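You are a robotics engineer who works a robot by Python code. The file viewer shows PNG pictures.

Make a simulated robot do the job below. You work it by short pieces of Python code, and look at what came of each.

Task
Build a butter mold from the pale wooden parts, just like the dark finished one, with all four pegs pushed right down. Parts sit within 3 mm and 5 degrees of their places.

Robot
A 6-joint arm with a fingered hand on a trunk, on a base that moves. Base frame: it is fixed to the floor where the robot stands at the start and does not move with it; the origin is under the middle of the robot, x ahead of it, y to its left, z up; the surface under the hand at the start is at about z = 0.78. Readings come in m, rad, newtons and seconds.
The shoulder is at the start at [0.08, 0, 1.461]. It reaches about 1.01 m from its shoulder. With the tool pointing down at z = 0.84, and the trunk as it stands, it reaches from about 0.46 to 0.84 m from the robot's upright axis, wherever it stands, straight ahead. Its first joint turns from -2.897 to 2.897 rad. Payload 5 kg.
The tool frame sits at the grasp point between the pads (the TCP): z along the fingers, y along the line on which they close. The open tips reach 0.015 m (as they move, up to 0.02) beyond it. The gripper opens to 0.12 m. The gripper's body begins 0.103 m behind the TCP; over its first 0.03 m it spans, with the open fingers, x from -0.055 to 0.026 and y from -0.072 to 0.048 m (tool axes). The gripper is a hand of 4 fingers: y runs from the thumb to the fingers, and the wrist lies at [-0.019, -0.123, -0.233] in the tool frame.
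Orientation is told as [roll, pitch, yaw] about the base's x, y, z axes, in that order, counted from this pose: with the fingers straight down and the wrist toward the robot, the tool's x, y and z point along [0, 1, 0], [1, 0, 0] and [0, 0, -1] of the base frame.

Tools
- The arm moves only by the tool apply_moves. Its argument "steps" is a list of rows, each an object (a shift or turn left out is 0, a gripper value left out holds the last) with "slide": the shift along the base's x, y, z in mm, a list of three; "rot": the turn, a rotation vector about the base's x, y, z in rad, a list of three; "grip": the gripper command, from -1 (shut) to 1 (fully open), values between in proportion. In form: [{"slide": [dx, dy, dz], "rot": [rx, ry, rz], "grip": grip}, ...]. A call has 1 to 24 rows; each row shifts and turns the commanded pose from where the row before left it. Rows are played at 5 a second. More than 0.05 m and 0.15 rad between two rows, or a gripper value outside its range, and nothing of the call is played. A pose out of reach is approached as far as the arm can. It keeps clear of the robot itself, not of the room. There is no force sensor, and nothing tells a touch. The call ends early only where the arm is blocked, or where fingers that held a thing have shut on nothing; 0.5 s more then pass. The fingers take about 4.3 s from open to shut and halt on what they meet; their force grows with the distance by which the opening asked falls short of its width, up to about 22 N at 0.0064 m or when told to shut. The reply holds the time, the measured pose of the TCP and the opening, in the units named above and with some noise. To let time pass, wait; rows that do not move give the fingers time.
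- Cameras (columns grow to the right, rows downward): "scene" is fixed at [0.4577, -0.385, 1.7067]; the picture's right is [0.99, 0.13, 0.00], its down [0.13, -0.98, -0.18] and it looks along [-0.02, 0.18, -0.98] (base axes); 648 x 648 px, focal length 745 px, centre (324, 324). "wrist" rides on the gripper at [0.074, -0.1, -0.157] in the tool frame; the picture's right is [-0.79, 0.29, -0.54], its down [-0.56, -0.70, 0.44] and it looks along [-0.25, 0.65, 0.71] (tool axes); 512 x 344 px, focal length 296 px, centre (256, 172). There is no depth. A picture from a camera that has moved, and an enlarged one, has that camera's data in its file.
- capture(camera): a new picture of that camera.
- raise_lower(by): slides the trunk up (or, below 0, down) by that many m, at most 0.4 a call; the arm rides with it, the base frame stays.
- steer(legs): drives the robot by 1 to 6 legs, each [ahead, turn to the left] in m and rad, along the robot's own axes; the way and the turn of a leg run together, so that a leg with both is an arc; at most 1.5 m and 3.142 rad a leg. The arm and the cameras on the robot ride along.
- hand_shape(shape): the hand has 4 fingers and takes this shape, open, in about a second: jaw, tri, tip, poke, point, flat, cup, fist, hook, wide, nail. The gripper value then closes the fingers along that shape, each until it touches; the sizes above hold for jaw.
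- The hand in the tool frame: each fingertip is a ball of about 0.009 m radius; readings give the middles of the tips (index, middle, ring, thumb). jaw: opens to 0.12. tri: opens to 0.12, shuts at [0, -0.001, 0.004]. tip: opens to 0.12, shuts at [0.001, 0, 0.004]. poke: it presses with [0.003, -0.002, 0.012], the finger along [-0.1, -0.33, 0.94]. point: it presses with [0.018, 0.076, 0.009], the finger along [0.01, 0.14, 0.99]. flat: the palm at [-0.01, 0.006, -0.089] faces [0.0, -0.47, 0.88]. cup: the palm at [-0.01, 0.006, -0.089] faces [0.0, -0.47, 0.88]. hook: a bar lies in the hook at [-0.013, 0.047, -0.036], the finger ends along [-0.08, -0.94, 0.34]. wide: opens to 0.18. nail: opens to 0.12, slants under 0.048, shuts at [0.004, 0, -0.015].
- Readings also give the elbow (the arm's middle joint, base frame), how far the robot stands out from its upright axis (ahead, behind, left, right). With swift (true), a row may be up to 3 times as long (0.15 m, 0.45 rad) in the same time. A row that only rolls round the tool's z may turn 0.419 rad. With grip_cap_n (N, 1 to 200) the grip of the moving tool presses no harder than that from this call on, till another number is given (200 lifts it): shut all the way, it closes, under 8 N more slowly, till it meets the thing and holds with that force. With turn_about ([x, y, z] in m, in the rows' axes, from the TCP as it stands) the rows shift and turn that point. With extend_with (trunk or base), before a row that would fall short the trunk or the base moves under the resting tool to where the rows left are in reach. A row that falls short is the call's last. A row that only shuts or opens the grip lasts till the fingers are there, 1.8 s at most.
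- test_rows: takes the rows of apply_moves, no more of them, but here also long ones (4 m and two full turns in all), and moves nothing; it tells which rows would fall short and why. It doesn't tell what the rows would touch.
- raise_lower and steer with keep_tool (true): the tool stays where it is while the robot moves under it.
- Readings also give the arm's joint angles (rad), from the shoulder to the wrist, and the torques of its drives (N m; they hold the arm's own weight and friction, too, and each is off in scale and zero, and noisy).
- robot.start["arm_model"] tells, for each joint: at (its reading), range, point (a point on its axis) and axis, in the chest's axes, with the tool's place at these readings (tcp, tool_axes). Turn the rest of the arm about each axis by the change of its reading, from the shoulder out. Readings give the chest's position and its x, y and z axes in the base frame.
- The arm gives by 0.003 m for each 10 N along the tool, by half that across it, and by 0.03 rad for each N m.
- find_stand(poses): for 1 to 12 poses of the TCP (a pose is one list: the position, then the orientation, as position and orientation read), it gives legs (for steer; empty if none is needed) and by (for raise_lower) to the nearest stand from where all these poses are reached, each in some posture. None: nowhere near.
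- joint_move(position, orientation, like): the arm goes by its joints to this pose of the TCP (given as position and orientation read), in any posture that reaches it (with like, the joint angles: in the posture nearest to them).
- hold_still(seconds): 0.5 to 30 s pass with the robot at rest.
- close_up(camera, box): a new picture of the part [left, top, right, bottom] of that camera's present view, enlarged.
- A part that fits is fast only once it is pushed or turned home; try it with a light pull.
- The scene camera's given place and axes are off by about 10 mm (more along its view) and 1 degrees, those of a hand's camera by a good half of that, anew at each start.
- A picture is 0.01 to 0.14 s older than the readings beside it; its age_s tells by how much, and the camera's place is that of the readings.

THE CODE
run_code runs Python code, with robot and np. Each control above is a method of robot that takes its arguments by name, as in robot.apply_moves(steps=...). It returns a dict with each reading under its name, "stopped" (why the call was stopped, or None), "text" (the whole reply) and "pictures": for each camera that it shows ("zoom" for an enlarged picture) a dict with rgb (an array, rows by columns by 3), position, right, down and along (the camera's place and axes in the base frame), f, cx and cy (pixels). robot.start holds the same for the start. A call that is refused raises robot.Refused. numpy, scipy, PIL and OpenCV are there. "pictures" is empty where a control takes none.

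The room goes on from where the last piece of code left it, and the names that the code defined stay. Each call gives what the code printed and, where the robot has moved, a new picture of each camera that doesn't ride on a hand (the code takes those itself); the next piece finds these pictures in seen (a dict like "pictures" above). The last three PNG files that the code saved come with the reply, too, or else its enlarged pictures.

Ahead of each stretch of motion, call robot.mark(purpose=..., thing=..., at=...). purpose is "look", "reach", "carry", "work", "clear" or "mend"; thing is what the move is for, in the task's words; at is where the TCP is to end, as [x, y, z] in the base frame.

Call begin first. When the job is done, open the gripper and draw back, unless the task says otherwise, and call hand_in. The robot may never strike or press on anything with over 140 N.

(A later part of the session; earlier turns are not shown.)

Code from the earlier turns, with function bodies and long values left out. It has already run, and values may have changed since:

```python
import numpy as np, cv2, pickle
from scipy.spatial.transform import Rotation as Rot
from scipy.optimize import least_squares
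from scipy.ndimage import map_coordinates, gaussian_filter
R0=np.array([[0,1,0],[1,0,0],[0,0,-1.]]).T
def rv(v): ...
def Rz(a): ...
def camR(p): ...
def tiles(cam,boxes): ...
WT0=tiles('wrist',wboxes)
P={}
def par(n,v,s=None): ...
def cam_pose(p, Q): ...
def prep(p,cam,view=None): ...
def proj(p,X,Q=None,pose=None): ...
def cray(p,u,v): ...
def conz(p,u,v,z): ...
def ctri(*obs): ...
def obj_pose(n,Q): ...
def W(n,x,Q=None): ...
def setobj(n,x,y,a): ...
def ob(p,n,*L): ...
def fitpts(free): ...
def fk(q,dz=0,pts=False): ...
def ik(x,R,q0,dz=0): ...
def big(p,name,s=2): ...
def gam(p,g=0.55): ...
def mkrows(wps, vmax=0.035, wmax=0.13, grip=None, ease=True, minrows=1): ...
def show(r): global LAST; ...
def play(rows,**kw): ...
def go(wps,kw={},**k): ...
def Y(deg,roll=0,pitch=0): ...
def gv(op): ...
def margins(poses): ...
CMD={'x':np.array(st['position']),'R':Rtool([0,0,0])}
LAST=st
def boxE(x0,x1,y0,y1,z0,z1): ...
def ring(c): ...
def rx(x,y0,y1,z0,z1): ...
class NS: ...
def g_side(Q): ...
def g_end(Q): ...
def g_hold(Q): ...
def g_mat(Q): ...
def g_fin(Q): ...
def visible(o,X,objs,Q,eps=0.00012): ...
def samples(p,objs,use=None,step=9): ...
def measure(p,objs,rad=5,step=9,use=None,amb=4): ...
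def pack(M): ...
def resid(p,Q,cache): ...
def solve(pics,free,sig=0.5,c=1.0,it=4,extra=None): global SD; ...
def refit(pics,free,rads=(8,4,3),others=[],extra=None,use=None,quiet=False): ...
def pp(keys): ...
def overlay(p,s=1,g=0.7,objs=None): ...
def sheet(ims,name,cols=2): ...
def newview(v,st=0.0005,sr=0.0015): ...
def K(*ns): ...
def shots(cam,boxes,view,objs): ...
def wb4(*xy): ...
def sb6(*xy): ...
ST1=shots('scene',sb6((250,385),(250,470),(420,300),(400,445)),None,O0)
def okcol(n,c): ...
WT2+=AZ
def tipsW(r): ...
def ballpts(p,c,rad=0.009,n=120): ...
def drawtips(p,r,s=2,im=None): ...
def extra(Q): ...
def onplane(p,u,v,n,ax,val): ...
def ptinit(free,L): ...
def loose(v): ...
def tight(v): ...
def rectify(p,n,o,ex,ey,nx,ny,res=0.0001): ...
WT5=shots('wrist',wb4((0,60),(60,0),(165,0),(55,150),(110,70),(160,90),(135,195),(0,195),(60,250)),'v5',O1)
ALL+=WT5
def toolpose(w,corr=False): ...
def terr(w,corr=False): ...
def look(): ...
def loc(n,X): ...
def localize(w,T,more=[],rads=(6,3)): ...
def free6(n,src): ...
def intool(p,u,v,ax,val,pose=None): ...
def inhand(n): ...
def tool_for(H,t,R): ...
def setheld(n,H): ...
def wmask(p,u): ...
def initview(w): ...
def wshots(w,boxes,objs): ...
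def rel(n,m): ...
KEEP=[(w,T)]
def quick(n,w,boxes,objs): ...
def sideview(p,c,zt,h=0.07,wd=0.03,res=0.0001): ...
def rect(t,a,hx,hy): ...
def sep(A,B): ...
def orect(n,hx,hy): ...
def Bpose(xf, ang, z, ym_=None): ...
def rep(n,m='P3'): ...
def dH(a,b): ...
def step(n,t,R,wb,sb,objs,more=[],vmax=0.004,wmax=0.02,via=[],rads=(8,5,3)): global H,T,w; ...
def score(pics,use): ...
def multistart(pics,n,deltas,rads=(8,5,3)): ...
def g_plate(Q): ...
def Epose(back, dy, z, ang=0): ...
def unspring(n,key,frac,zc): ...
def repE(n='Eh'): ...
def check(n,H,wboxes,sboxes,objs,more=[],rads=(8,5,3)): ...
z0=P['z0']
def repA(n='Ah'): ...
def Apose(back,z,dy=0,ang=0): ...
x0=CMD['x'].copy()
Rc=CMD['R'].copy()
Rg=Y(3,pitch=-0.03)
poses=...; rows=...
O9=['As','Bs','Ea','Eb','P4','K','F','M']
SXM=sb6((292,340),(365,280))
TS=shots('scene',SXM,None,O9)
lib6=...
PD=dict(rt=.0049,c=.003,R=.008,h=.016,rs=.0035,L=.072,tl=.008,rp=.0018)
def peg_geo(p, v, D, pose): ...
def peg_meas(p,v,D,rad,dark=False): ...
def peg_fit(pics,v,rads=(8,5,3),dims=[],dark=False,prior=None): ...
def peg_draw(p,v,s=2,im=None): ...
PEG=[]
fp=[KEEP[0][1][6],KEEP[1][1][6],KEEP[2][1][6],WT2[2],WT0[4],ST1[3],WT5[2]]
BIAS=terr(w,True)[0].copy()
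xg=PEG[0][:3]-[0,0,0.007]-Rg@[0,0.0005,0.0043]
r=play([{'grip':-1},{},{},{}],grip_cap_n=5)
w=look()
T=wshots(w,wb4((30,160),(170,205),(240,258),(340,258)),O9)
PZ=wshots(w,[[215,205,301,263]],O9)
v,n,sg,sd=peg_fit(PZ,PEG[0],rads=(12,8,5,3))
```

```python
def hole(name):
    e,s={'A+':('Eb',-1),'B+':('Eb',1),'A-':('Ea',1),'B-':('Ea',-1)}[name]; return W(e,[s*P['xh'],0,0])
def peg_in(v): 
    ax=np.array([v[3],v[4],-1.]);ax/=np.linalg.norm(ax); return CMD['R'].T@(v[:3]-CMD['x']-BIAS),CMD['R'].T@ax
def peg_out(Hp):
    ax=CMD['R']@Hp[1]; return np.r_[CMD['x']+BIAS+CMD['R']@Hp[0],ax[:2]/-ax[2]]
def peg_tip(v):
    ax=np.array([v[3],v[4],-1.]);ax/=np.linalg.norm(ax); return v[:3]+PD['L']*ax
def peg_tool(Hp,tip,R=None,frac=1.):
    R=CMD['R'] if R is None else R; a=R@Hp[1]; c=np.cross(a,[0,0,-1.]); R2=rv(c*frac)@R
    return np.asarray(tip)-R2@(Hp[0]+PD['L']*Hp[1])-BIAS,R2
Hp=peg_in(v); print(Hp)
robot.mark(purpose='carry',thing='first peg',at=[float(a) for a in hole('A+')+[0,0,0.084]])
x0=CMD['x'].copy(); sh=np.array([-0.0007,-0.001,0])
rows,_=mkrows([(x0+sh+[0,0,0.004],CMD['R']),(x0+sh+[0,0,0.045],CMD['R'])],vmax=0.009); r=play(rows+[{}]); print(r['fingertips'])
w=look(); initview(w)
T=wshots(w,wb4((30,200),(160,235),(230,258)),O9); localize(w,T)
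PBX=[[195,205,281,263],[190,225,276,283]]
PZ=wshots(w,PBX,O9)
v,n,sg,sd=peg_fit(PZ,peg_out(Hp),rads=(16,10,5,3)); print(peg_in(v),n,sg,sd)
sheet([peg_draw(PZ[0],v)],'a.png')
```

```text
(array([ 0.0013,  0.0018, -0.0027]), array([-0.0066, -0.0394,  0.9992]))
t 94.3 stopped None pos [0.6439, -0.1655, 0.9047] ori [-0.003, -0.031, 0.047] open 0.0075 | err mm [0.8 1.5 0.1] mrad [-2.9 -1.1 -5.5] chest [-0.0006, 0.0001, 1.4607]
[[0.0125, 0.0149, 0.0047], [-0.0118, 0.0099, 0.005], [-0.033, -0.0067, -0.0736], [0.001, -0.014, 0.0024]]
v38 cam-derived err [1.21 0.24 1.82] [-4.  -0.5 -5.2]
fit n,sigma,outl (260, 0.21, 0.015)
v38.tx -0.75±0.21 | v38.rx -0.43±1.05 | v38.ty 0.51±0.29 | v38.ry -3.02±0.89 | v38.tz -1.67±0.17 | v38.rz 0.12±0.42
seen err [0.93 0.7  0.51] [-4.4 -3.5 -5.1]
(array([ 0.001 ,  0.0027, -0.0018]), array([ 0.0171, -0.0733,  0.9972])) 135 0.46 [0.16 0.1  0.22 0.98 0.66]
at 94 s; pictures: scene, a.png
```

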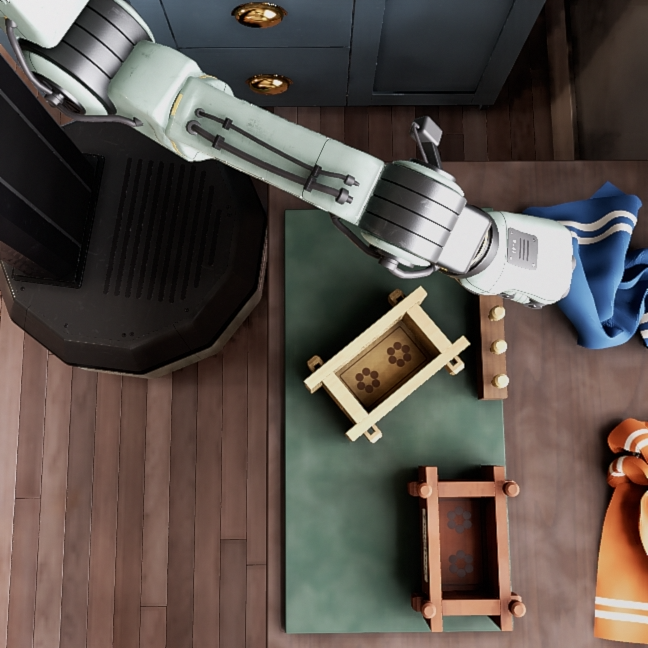

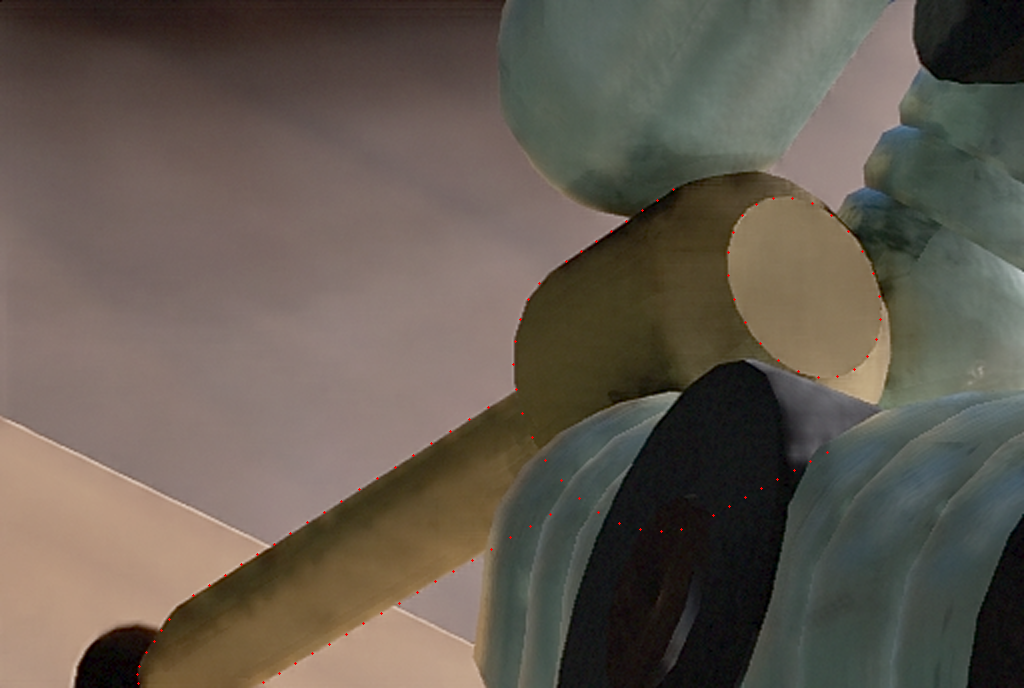

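```python
Hp=peg_in(v); tip0=peg_tip(v); h=hole('A+'); print(h)
a=peg_tool(Hp,tip0+[-0.015,0,0.028],frac=.3)
BIAS=np.array([0.0002,0.0007,0.0])
rows,poses=mkrows([a,peg_tool(Hp,h+[0.02,0.008,0.086]),peg_tool(Hp,h+[0,0,0.074])],vmax=0.016); print(margins(poses))
r=play(rows+[{},{}]); print(r['fingertips'])
w=look(); initview(w); sheet([peg_draw(w,peg_out(Hp),2,overlay(w,2,objs=O9))],'a.png')
```

```text
[ 0.537  -0.2006  0.7899]
[0.74, 0.7, 0.67, 0.66, 0.64, 0.63, 0.62, 0.6, 0.61, 0.61]
t 96.7 stopped None pos [0.5338, -0.201, 0.9348] ori [-0.014, -0.075, 0.053] open 0.0076 | err mm [-0.5  1.4  0.7] mrad [ 3.2 -1.5 -0. ] chest [-0.0006, 0.0001, 1.4607]
[[0.0124, 0.0133, 0.0046], [-0.0118, 0.0099, 0.005], [-0.033, -0.0067, -0.0736], [0.0, -0.0138, 0.0038]]
v39 cam-derived err [ 0.51 -0.95  1.21] [ 4.6 -2.5  0.8]
at 97 s; pictures: scene, a.png
```

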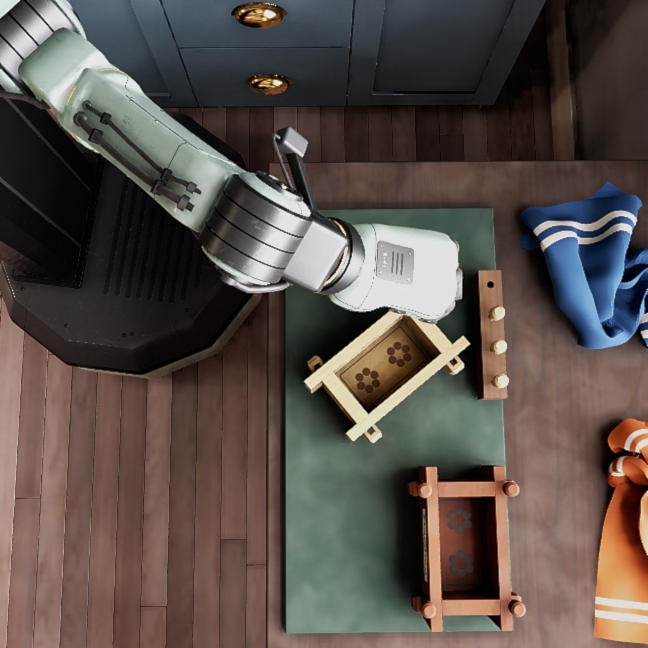

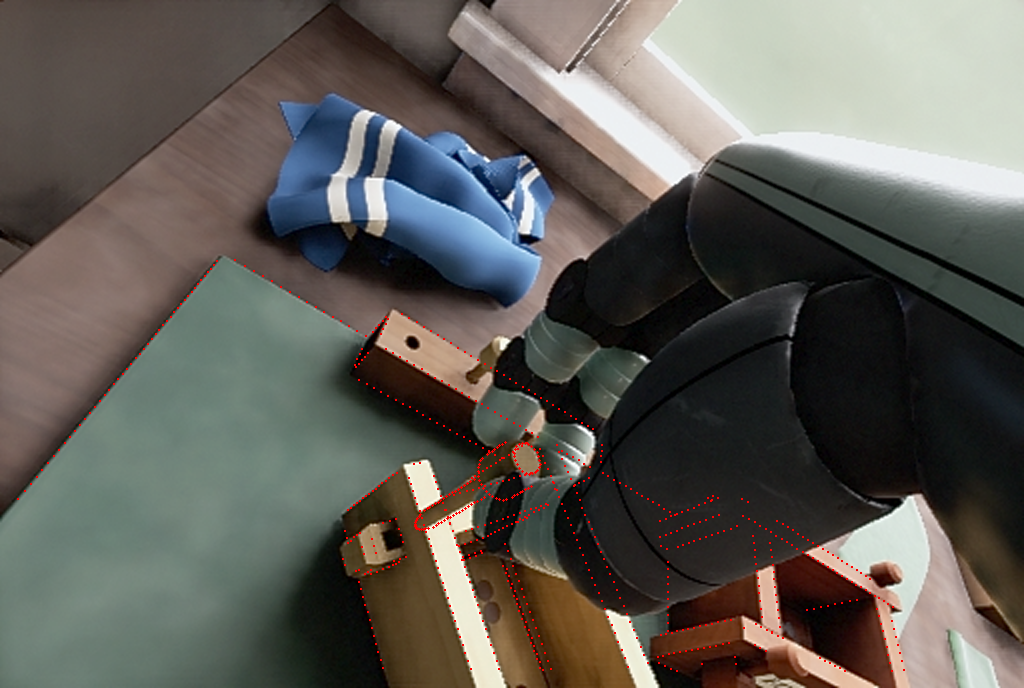

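```python
PBX=[[195,213,281,271],[175,235,261,293]]
def pegcheck(name,boxes,more=[],sb=None,rads=(16,10,5,3),new=True):
    global w,T,PZ,v,Hp
    if new: w=look(); initview(w)
    T=wshots(w,boxes,O9)+(shots('scene',sb,None,O9) if sb else []); localize(w,T,more)
    PZ=wshots(w,PBX,O9)
    v,n,sg,sd=peg_fit(PZ,peg_out(Hp),rads=rads); H2=peg_in(v); print('peg in hand',np.round(H2[0]*1000,2),np.round(H2[1]*1000,1),n,sg,sd); Hp=H2
    h=hole(name); Rm=Rz(P['As.a'])
    print('tip rel hole (mold axes)',np.round((peg_tip(v)-h)@Rm*1000,2),'top',np.round((v[:3]-h)@Rm*1000,2))
pegcheck('A+',wb4((60,115),(170,145),(160,220),(180,258),(310,258)),new=False)
sheet([peg_draw(PZ[0],v),peg_draw(PZ[1],v,2,overlay(PZ[1],2))],'a.png',1)
```

```text
fit n,sigma,outl (681, 0.24, 0.023)
v39.tx -1.48±0.09 | v39.rx 0.25±0.23 | v39.ty 0.84±0.07 | v39.ry -1.38±0.38 | v39.tz -0.62±0.09 | v39.rz -0.63±0.17
seen err [-0.81 -0.15  0.72] [ 4.8 -3.9  0.2]
peg in hand [ 0.34  1.76 -1.91] [ 33.  -70.8 996.9] 124 0.49 [0.22 0.12 0.28 1.57 0.93]
tip rel hole (mold axes) [-0.88 -0.2  74.06] top [ -0.17  -1.12 146.25]
at 97 s; pictures: a.png
```

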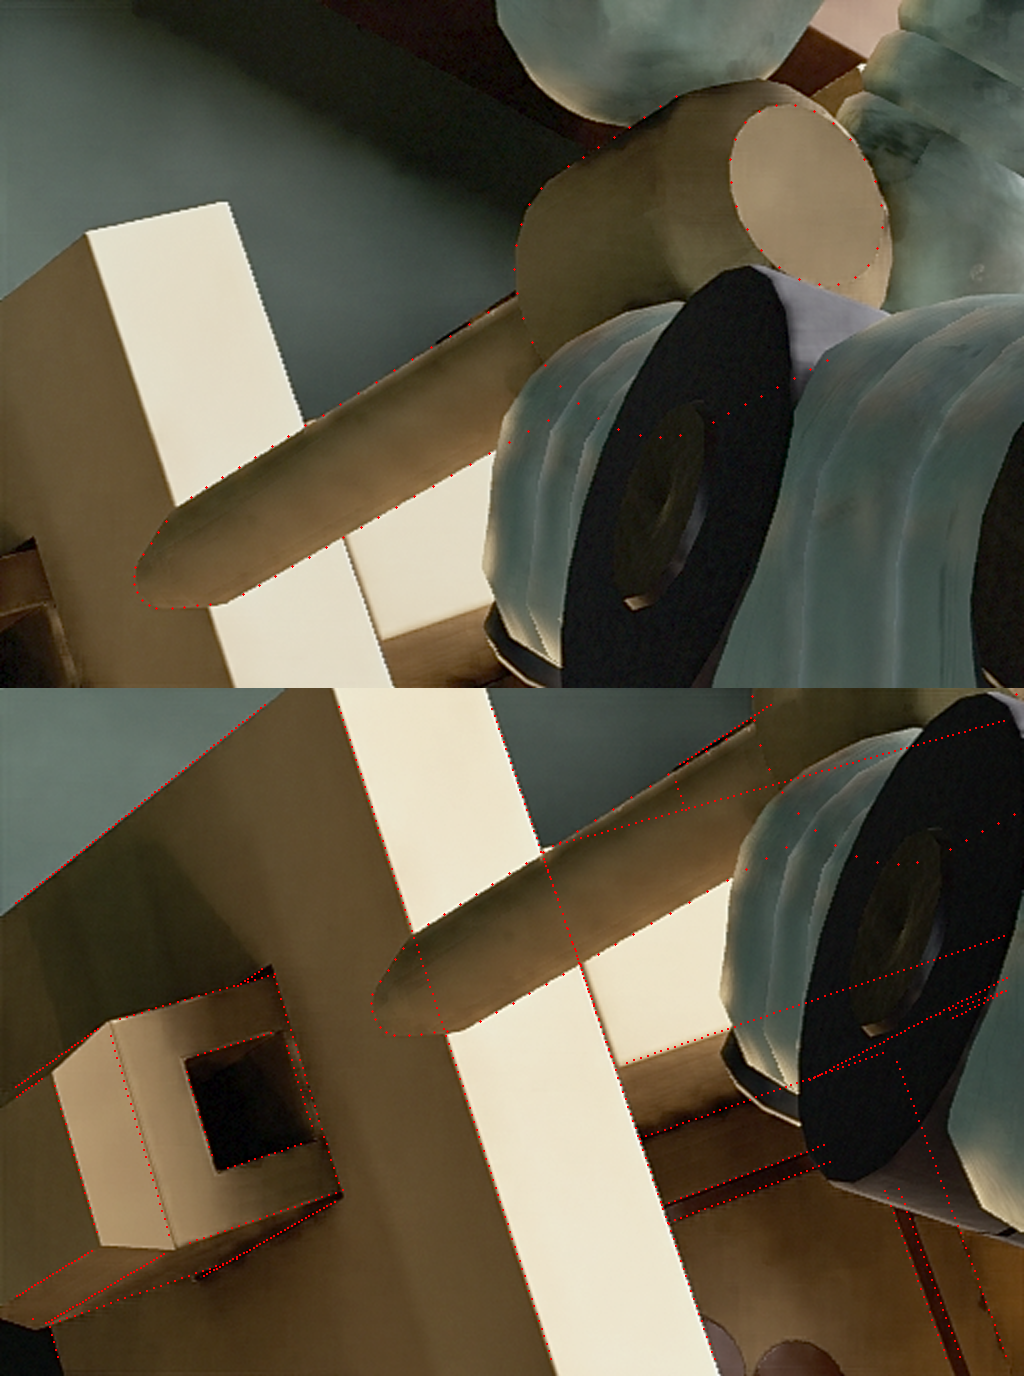

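```python
h=hole('A+')
rows,_=mkrows([peg_tool(Hp,h+[0,0,0.062]),peg_tool(Hp,h+[0,0,0.048])],vmax=0.006); r=play(rows+[{}])
BA=wb4((70,90),(180,120),(165,205),(190,258),(330,250))
pegcheck('A+',BA)
sheet([peg_draw(PZ[1],v)],'a.png',1)
```

```text
t 98.2 stopped None pos [0.5346, -0.2007, 0.9091] ori [-0.029, -0.069, 0.055] open 0.0076 | err mm [-0.6  1.   1. ] mrad [4.  2.1 0.9] chest [-0.0006, 0.0001, 1.4607]
v40 cam-derived err [-0.08 -1.26  0.31] [4.3 3.8 0.5]
fit n,sigma,outl (562, 0.32, 0.025)
v40.tx 0.29±0.08 | v40.rx 0.71±0.21 | v40.ty 1.29±0.06 | v40.ry -0.86±0.35 | v40.tz 0.42±0.08 | v40.rz -0.65±0.17
seen err [0.28 0.06 0.77] [ 5.   3.  -0.1]
peg in hand [ 0.56  2.67 -2.13] [ 35.1 -78.4 996.3] 105 0.42 [0.25 0.15 0.33 1.66 0.98]
tip rel hole (mold axes) [-0.04  0.5  48.28] top [  0.45   0.8  120.48]
at 98 s; pictures: scene, a.png
```

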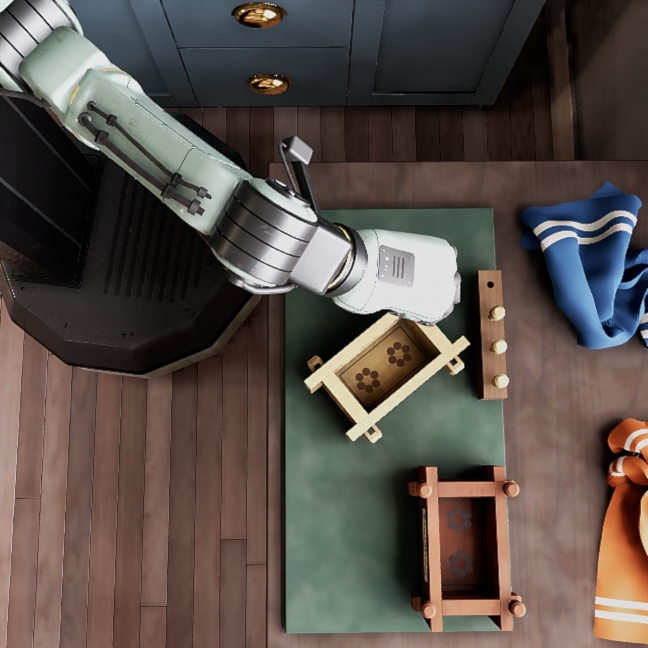

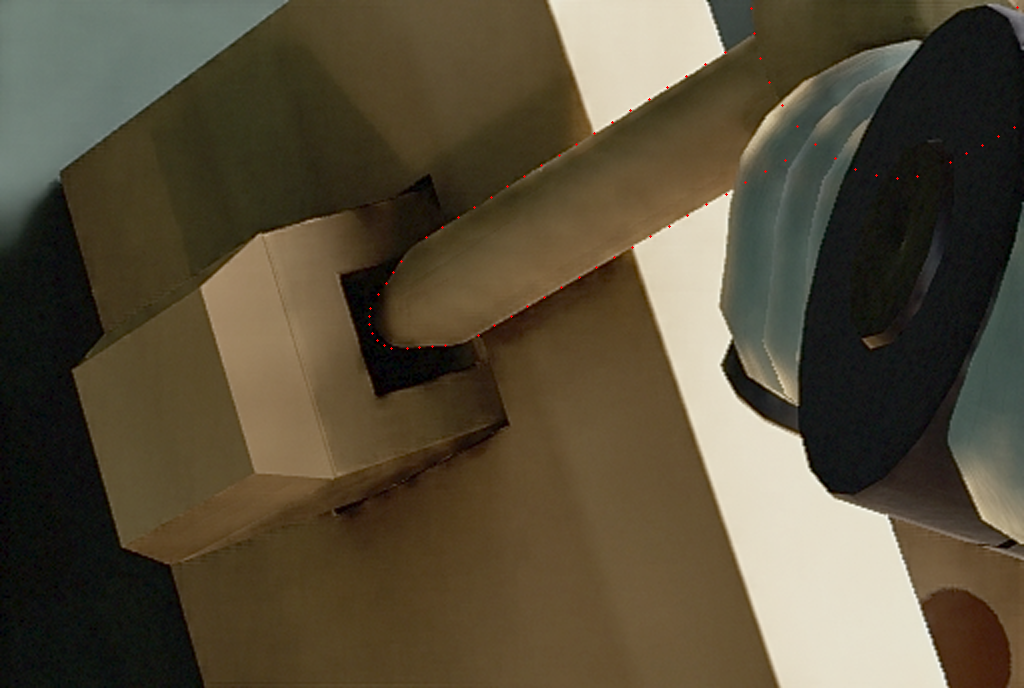

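```python
end=peg_tool(Hp,h+[0,0,0.0135])
robot.mark(purpose='work',thing='first peg',at=[float(a) for a in end[0]])
rows,_=mkrows([peg_tool(Hp,h+[0,0,0.043]),end],vmax=0.005); r=play(rows+[{}]); print(r['fingertips'],r['joint torques'])
BA=wb4((80,55),(190,85),(175,190),(205,258),(350,240))
pegcheck('A+',BA,more=K('As','Bs','Ea','Eb'),sb=SXM)
sheet([peg_draw(PZ[0],v),overlay(w,2,objs=O9)],'a.png',1)
```

```text
t 100.3 stopped None pos [0.5344, -0.2015, 0.8735] ori [-0.037, -0.077, 0.054] open 0.0075 | err mm [0.  0.5 0.2] mrad [-1.9  1.4 -0.7] chest [-0.0009, 0.0002, 1.4607]
[[0.0124, 0.0133, 0.0046], [-0.0118, 0.0099, 0.005], [-0.033, -0.0067, -0.0736], [0.0, -0.0138, 0.0038]] [-0.35, 12.63, 0.51, 10.78, 0.81, 0.89, -0.03]
v41 cam-derived err [1.54 0.8  0.45] [-1.7  0.4 -0.3]
fit n,sigma,outl (1209, 0.43, 0.102)
v41.tx -1.35±0.12 | v41.rx 0.67±0.29 | v41.ty -0.67±0.12 | v41.ry -0.09±0.41 | v41.tz 0.28±0.08 | v41.rz -0.02±0.35 | As.x 500.72±0.03 | As.y -253.43±0.03 | As.a -757.69±0.64 | Bs.x 556.25±0.04 | Bs.y -306.44±0.03 | Bs.a 2383.57±0.64 | Ea.x 484.79±0.03 | Ea.y -326.45±0.03 | Ea.a 2384.60±0.37 | Eb.x 572.32±0.03 | Eb.y -233.82±0.03 | Eb.a -756.97±0.68
seen err [0.21 0.22 0.69] [-1.   0.3 -0.3]
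peg in hand [ 1.04  2.16 -2.77] [ 20.  -65.1 997.7] 33 0.29 [0.24 0.14 0.3  3.31 2.13]
tip rel hole (mold axes) [ 0.68 -0.16 14.1 ] top [-0.78 -0.12 86.28]
at 100 s; pictures: scene, a.png
```

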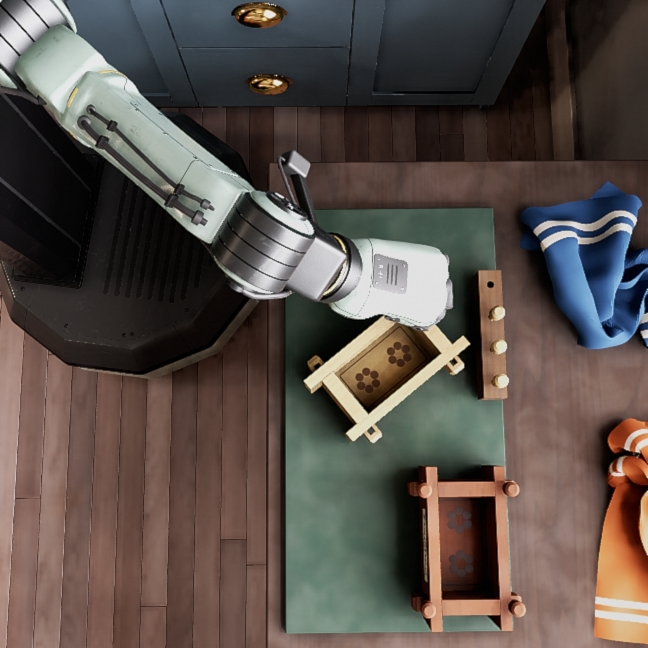

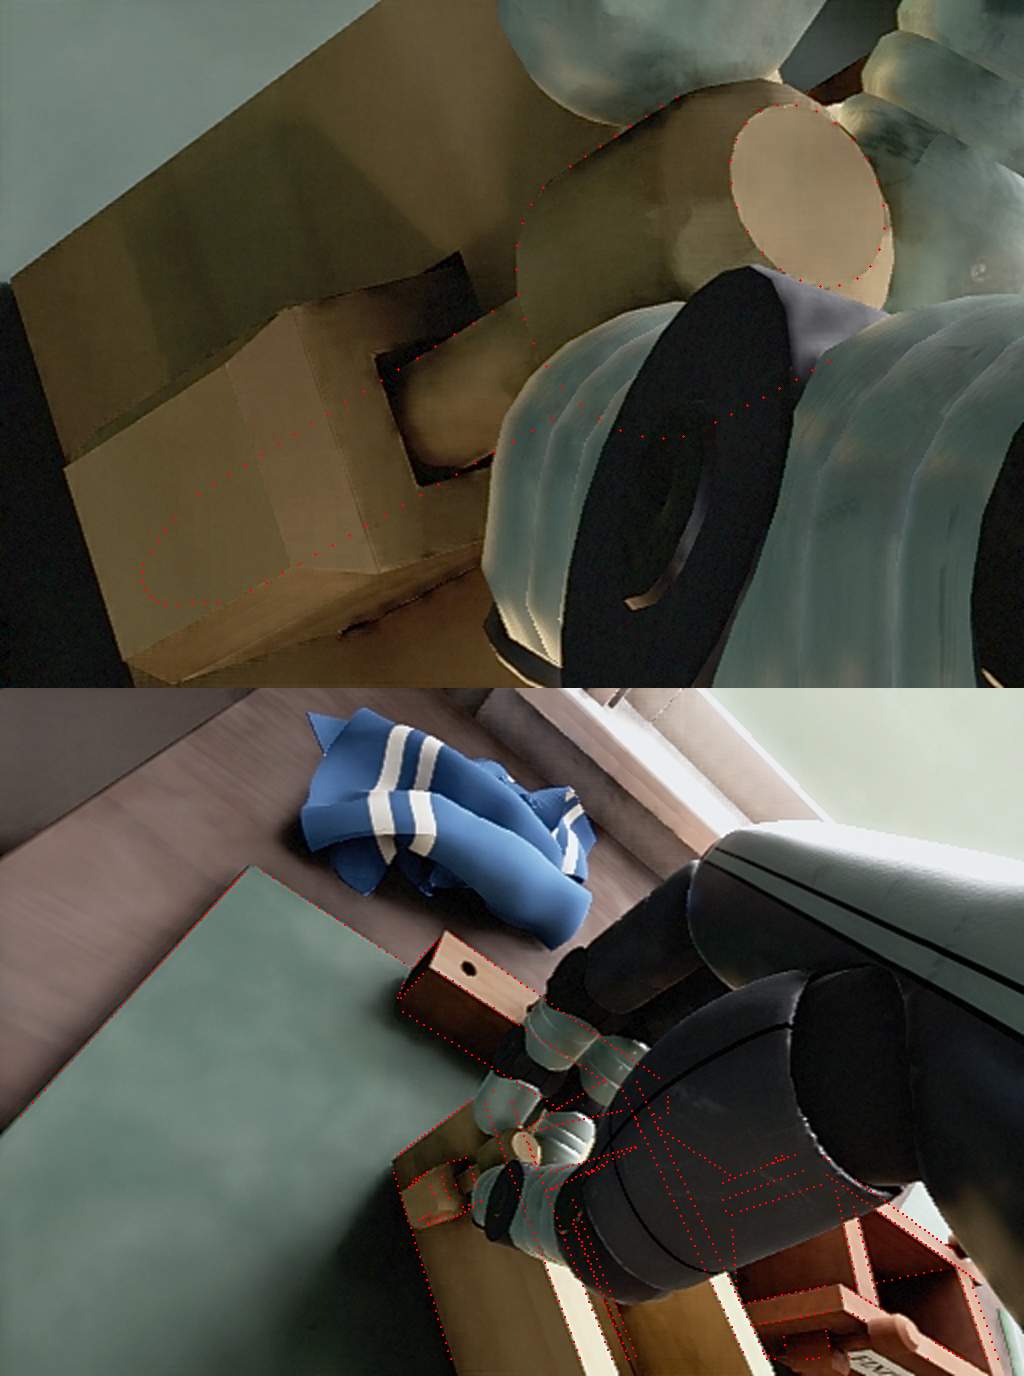

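```python
def release_and_next(name,i,yaw,nxt,bias):
    global Rg,xg,BIAS,w
    play([{'slide':[0,0,-1.2]},{}])
    x0=CMD['x'].copy(); Rc=CMD['R'].copy()
    robot.mark(purpose='clear',thing=name,at=[float(a) for a in x0+[0,0,0.028]])
    r=play([{'grip':gv(0.028)}])
    BIAS=np.array(bias); Rg=Y(yaw,roll=-0.01,pitch=-0.05); xg=PEG[i][:3]-[0,0,0.0065]-Rg@[0.0007,0.0012,0.0043]
    robot.mark(purpose='reach',thing=nxt,at=[float(a) for a in xg])
    m=(x0+xg)/2; m[2]=z0+0.122
    rows,poses=mkrows([(x0+[0,0,0.028],Rc),(m,Y(yaw/2+np.degrees(Rot.from_matrix(Rc@R0.T).as_euler('xyz')[2])/2,roll=-0.02,pitch=-0.06)),(xg-BIAS+[0,0,0.027],Rg)],vmax=0.024,wmax=0.1); print(min(margins(poses)))
    r=play(rows+[{},{}])
    w=look(); initview(w); sheet([drawtips(w,LAST,2,overlay(w,2,objs=O9))],'a.png')
release_and_next('first peg',1,3,'second peg',[.0008,.0007,.0006])
```

```text
t 101.2 stopped None pos [0.5344, -0.2015, 0.8734] ori [-0.037, -0.078, 0.057] open 0.0068 | err mm [0.  0.5 1.3] mrad [-1.8  0.4  2.3] chest [-0.001, 0.0002, 1.4607]
t 102.9 stopped None pos [0.5356, -0.2004, 0.873] ori [-0.037, -0.078, 0.057] open 0.0315 | err mm [1.2 1.6 0.9] mrad [-1.8  0.4  2.3] chest [-0.0008, 0.0002, 1.4607]
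0.7
t 105.1 stopped None pos [0.6476, -0.2057, 0.8868] ori [-0.015, -0.051, 0.057] open 0.028 | err mm [-1.1  0.4  0.4] mrad [-4.9 -1.3  4.4] chest [-0.0008, 0.0001, 1.4607]
v42 cam-derived err [ 0.67 -0.32 -0.15] [-6.8 -0.1  2.3]
at 105 s; pictures: scene, a.png
```

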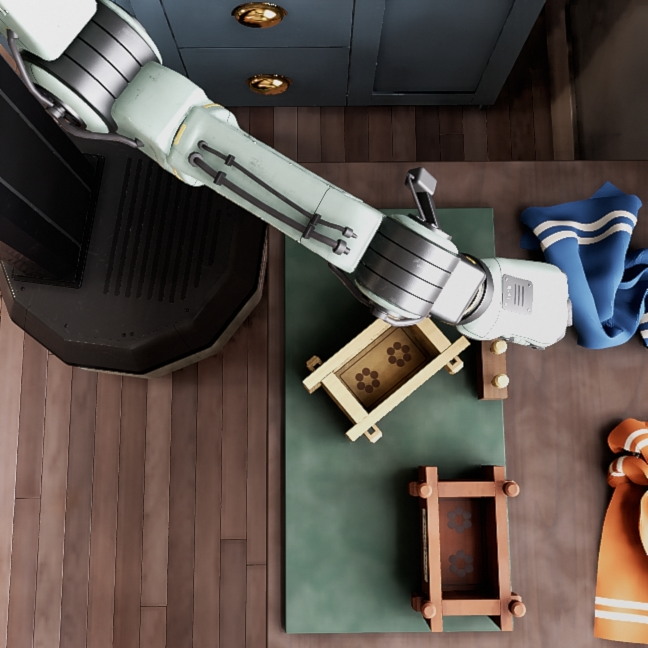

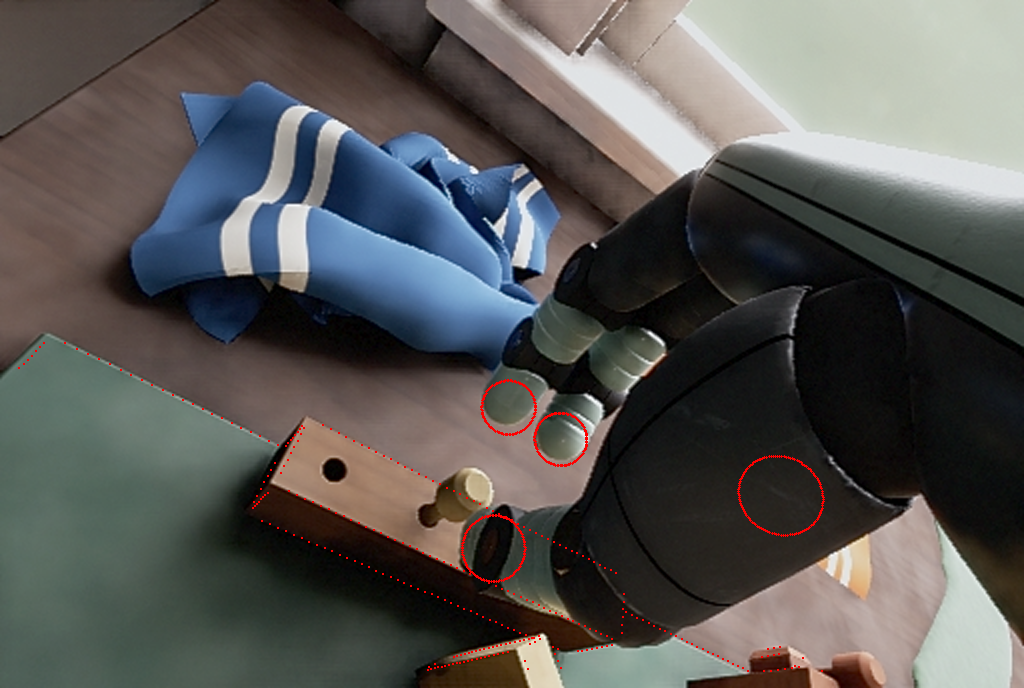

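```python
def moldcheck(boxes=None):
    global TS
    TS=shots('scene',boxes or SXM,None,O9)
    for n in ('As','Bs','Ea','Eb'): 
        try: multistart(TS,n,[dict(),dict(x=-.001),dict(x=.001)],rads=(8,5,3))
        except Exception as e: print(n,'not seen')
    refit(TS,K('As','Bs','Ea','Eb','P4'),rads=(4,3),use=['As','Bs','Ea','Eb','P4']); repA('As')
    print('gap between hole centre and side face',{k:round(float(-loc(k[0]+'s',hole(k))[0]-P['Ts'])*1000,2) for k in ('A+','A-','B+','B-')})
    sheet([overlay(p) for p in TS],'b.png')
moldcheck()
T=wshots(w,wb4((0,160),(120,200),(200,258),(330,258)),O9); localize(w,T)
```

```text
fit n,sigma,outl (863, 0.39, 0.063)
Ea tenon vs mortise (out,lat,up): chamfer base [-24.31  -2.27   0.  ] shoulder [ 0.93 -2.14  0.  ]
Eb tenon vs mortise (out,lat,up): chamfer base [-24.62  -2.06   0.  ] shoulder [ 0.61 -1.95  0.  ]
As /B (array([77.72, -1.2 ,  0.  ]), array([0., 0., 7.]))
Ea /B (array([38.34, 63.99,  0.  ]), array([ 0.,  0., 12.]))
Eb /B (array([ 39.54, -63.15,   0.  ]), array([ 0. ,  0. , 11.3]))
P4 /B (array([38.2 ,  0.34,  0.  ]), array([0. , 0. , 1.6]))
gap between hole centre and side face {'A+': 3.87, 'A-': 3.56, 'B+': 2.94, 'B-': 4.15}
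fit n,sigma,outl (351, 0.38, 0.028)
v42.tx 0.39±0.12 | v42.rx 2.40±0.30 | v42.ty -0.95±0.08 | v42.ry -0.24±0.53 | v42.tz 0.93±0.08 | v42.rz 0.42±0.19
seen err [ 1.13 -0.87  0.63] [-4.4 -0.3  2.8]
at 105 s; pictures: b.png
```

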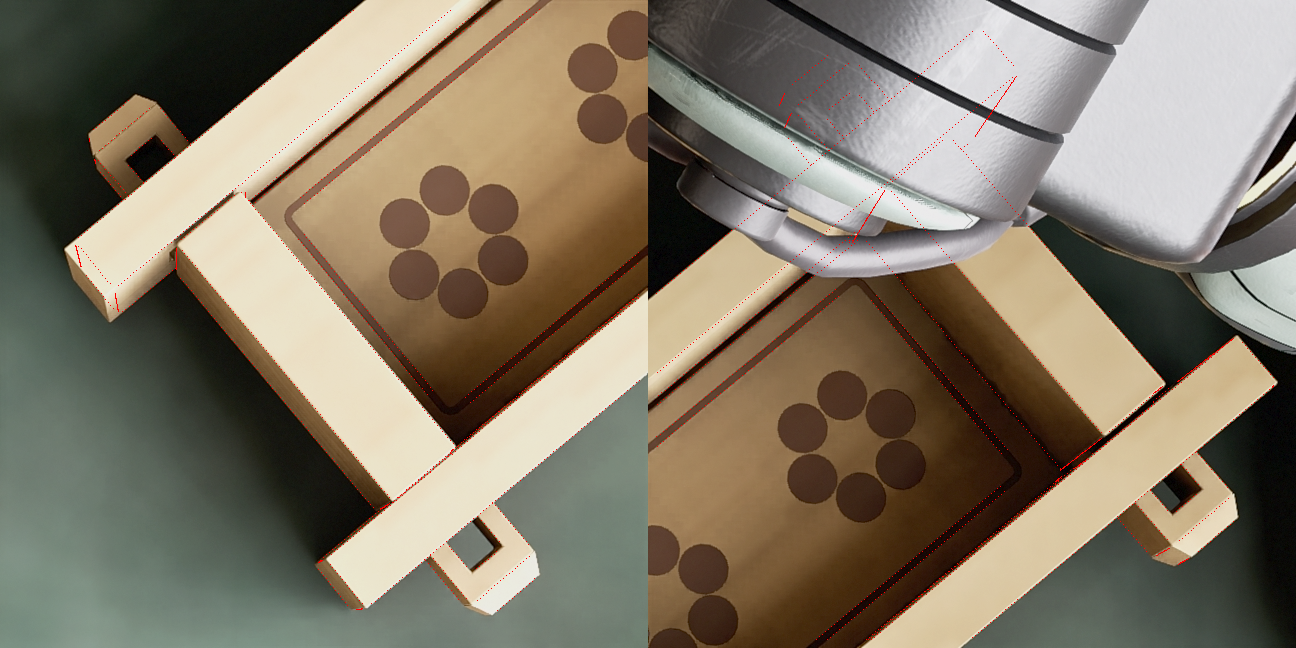

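```python
multistart(TS,'As',[dict(y=y) for y in (0,-.002,.002)]); print(rel('As','Bs'))
def grab_peg(i):
    global BIAS,w,v,Hp,PZ
    e=terr(w,True)[0]; assert np.abs(e).max()<0.003
    BIAS=0.6*e+0.4*np.array([.0008,.0005,.0009])
    go([(xg-BIAS,Rg)],vmax=0.012,grip=gv(0.023))
    r=play([{'grip':-1},{},{}],grip_cap_n=5); print(r['fingertips'])
    w=look(); initview(w)
def peg_gripped(i,boxes):
    global T,PZ,v,Hp
    T=wshots(w,boxes,O9); localize(w,T)
    PZ=wshots(w,[[215,205,301,263]],O9)
    v,n,sg,sd=peg_fit(PZ,PEG[i],rads=(14,8,5,3)); print((v-PEG[i])*1000,n,sg,sd); Hp=peg_in(v); print(Hp)
    sheet([peg_draw(PZ[0],v)],'a.png')
grab_peg(1); peg_gripped(1,wb4((0,130),(120,175),(190,258),(330,258)))
```

```text
(array([77.69,  1.3 ,  0.  ]), array([0. , 0. , 6.9]))
t 106.3 stopped None pos [0.6491, -0.2032, 0.858] ori [-0.015, -0.051, 0.057] open 0.0245 | err mm [ 0.6  1.9 -1.3] mrad [-4.9 -1.3  4.4] chest [-0.0006, 0.0002, 1.4607]
t 108.3 stopped None pos [0.6491, -0.2033, 0.8585] ori [-0.015, -0.049, 0.054] open 0.0055 | err mm [ 0.6  1.8 -0.8] mrad [-5.   0.7  1.4] chest [-0.0007, 0.0001, 1.4607]
[[0.0104, 0.0097, 0.0048], [-0.0108, 0.0114, 0.0055], [-0.0334, -0.007, -0.0744], [-0.0005, -0.0159, 0.0034]]
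v43 cam-derived err [2.12 0.53 1.63] [-4.2 -1.1  2.2]
fit n,sigma,outl (353, 0.45, 0.065)
v43.tx -1.18±0.09 | v43.rx -0.35±0.24 | v43.ty -0.36±0.06 | v43.ry -1.35±0.49 | v43.tz -1.80±0.07 | v43.rz 0.14±0.18
seen err [1.15 0.13 0.  ] [-4.6 -2.5  2.4]
[  0.3094  -0.8357  -0.2031 -13.129    9.8023] 35 0.45 [0.26 0.16 0.34 3.86 2.5 ]
(array([-0.0002,  0.0018, -0.002 ]), array([ 0.0194, -0.0579,  0.9981]))
at 108 s; pictures: scene, a.png
```

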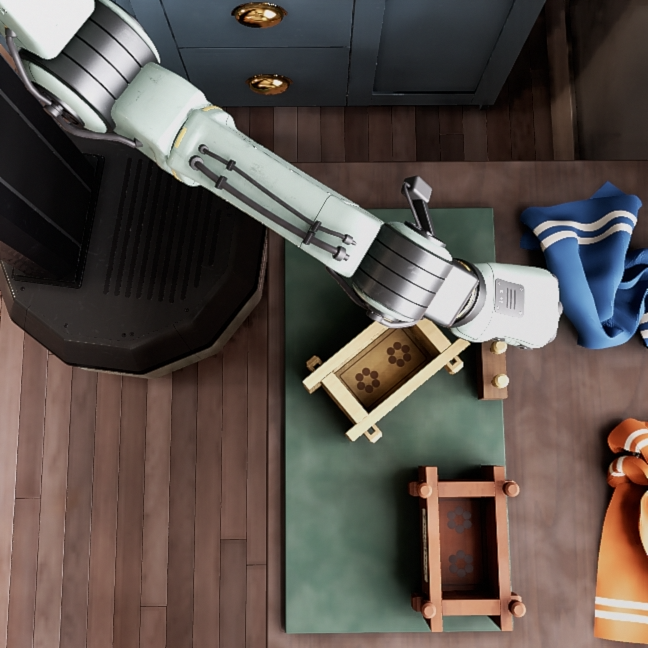

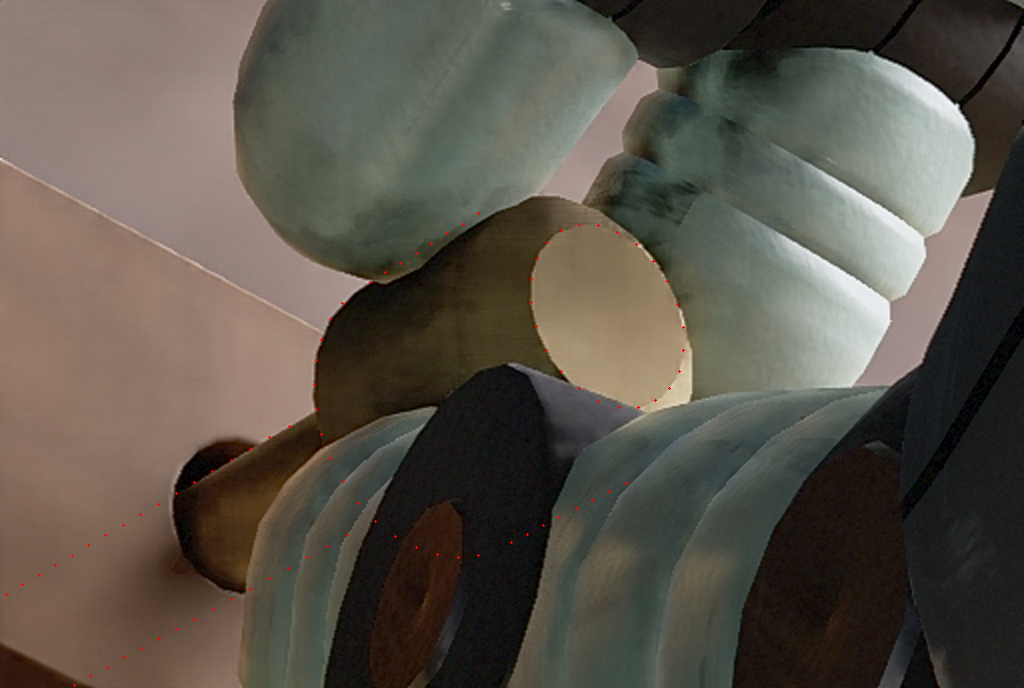

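```python
def carry_peg(i,name,label,yaw,bias,out=0.0005):
    global BIAS,w
    h=hole(name); n=obj_pose(name[0]+'s',P)[1][:,0]; h=h-n*out
    robot.mark(purpose='carry',thing=label,at=[float(a) for a in h+[0,0,0.084]])
    x0=CMD['x'].copy(); mid=(v[:3]+peg_tip(v))/2; sh=np.r_[np.clip((PEG[i][:2]-mid[:2]),-.001,.001),0]; tip0=peg_tip(v)
    yaw0=Rot.from_matrix(CMD['R']@R0.T).as_euler('xyz')[2]; Rf=Rz(np.radians(yaw)-yaw0)@CMD['R']
    dv=(h-tip0)*[1,1,0]; u=dv/np.linalg.norm(dv)
    wps=[(x0+sh+[0,0,0.005],CMD['R']),(x0+sh+[0,0,0.046],CMD['R'])]
    rows1,_=mkrows(wps,vmax=0.010,ease=False)
    wps2=[(x0+sh+u*0.008+[0,0,0.080],CMD['R'])]
    BIAS=np.array(bias)
    wps2+=[peg_tool(Hp,h-dv/2+[0,0,0.092],Rz((np.radians(yaw)-yaw0)/2)@CMD['R']),peg_tool(Hp,h-u*0.004+[0,0,0.083],Rf),peg_tool(Hp,h+[0,0,0.075],Rf)]
    sv=dict(CMD); CMD['x']=wps[-1][0]; rows2,poses=mkrows(wps2,vmax=0.018,wmax=0.08); CMD.update(sv); print(min(margins(poses)),len(rows1+rows2))
    r=play(rows1+rows2+[{},{}]); print(r['fingertips'])
    w=look(); initview(w); sheet([peg_draw(w,peg_out(Hp),2,overlay(w,2,objs=O9))],'a.png')
carry_peg(1,'A-','second peg',-5,[-0.0006,0.0002,0.0003])
```

```text
0.52 21
t 113.0 stopped None pos [0.4494, -0.2916, 0.9338] ori [-0.021, -0.06, -0.085] open 0.007 | err mm [ 2.   1.6 -0.9] mrad [-1.7 -1.9  1.7] chest [-0.0004, 0.0, 1.4607]
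[[0.0104, 0.0097, 0.0048], [-0.0117, 0.0118, 0.0041], [-0.0333, -0.0055, -0.0762], [-0.0005, -0.0159, 0.0034]]
v44 cam-derived err [1.39 0.49 0.68] [-0.1 -2.4  2.6]
at 113 s; pictures: scene, a.png
```

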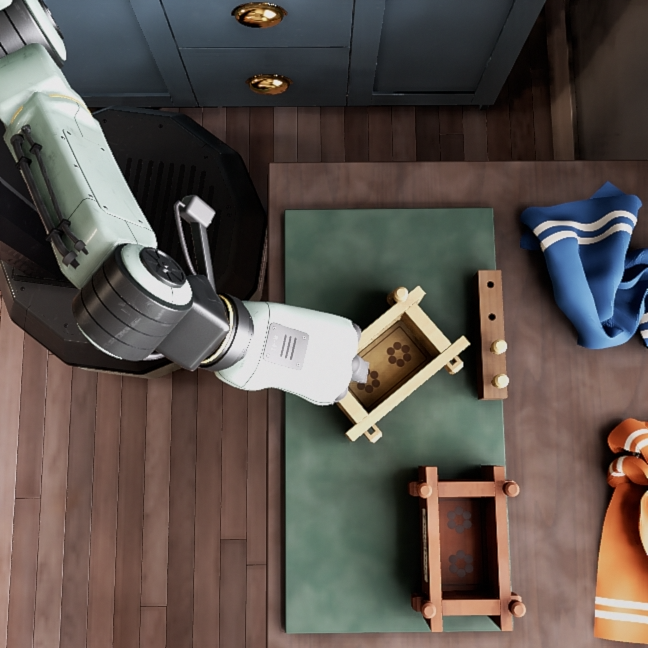

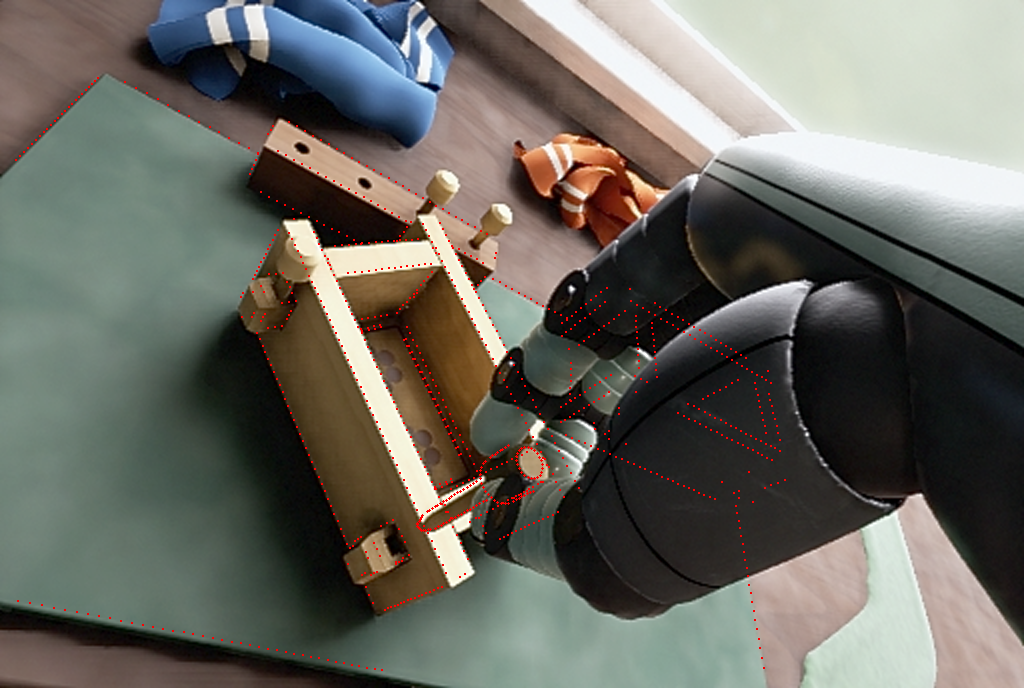

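```python
BA=wb4((10,25),(120,50),(110,100),(170,95),(150,170),(150,230))
pegcheck('A-',BA,more=K('As','Bs','Ea','Eb'),sb=sb6((365,275),(320,355)),new=False); repA('As')
def gaps(): print('gap',{k:round(float(-loc(k[0]+'s',hole(k))[0]-P['Ts'])*1000,2) for k in ('A+','A-','B+','B-')})
gaps()
def seated(name,pics):
    u,n,sg,sd=peg_fit(pics,np.r_[hole(name)+[0,0,.0863],0,0]); Rm=Rz(P['As.a']); print(name,'top',np.round((u[:3]-hole(name))@Rm*1000,2),'lean deg',round(np.degrees(np.hypot(*u[3:])),2),n,sg,sd); return u
u=seated('A+',T)
sheet([peg_draw(PZ[1],v,2,overlay(PZ[1],2)),peg_draw(T[2],u)],'a.png',1)
```

```text
fit n,sigma,outl (1811, 0.34, 0.038)
v44.tx -1.16±0.08 | v44.rx 1.21±0.34 | v44.ty -0.16±0.13 | v44.ry -1.71±0.32 | v44.tz -1.07±0.09 | v44.rz -0.16±0.28 | As.x 498.94±0.03 | As.y -253.93±0.03 | As.a -752.36±0.39 | Bs.x 556.20±0.04 | Bs.y -306.36±0.03 | Bs.a 2382.70±0.53 | Ea.x 484.38±0.03 | Ea.y -326.51±0.03 | Ea.a 2396.00±0.47 | Eb.x 570.91±0.02 | Eb.y -233.45±0.02 | Eb.a -745.57±0.40
seen err [ 0.47  0.49 -0.32] [ 1.1 -4.1  2.4]
peg in hand [-0.82  3.09 -1.32] [ 11.9 -60.1 998.1] 130 0.47 [0.21 0.18 0.31 1.06 0.89]
tip rel hole (mold axes) [ 1.26 -0.17 74.45] top [  1.04   0.35 146.65]
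Ea tenon vs mortise (out,lat,up): chamfer base [-24.26   0.16   0.  ] shoulder [0.98 0.33 0.  ]
Eb tenon vs mortise (out,lat,up): chamfer base [-24.68   0.26   0.  ] shoulder [0.55 0.43 0.  ]
As /B (array([77.63,  1.35,  0.  ]), array([0. , 0. , 6.5]))
Ea /B (array([38.25, 64.04,  0.  ]), array([ 0. ,  0. , 13.3]))
Eb /B (array([ 39.5 , -63.03,   0.  ]), array([ 0. ,  0. , 13.3]))
P4 /B (array([38.07,  0.39,  0.  ]), array([0. , 0. , 2.6]))
gap {'A+': 3.93, 'A-': 3.51, 'B+': 2.98, 'B-': 4.23}
A+ top [-1.01 -0.3  86.12] lean deg 1.52 144 0.26 [0.03 0.02 0.04 2.4  1.4 ]
at 113 s; pictures: a.png
```

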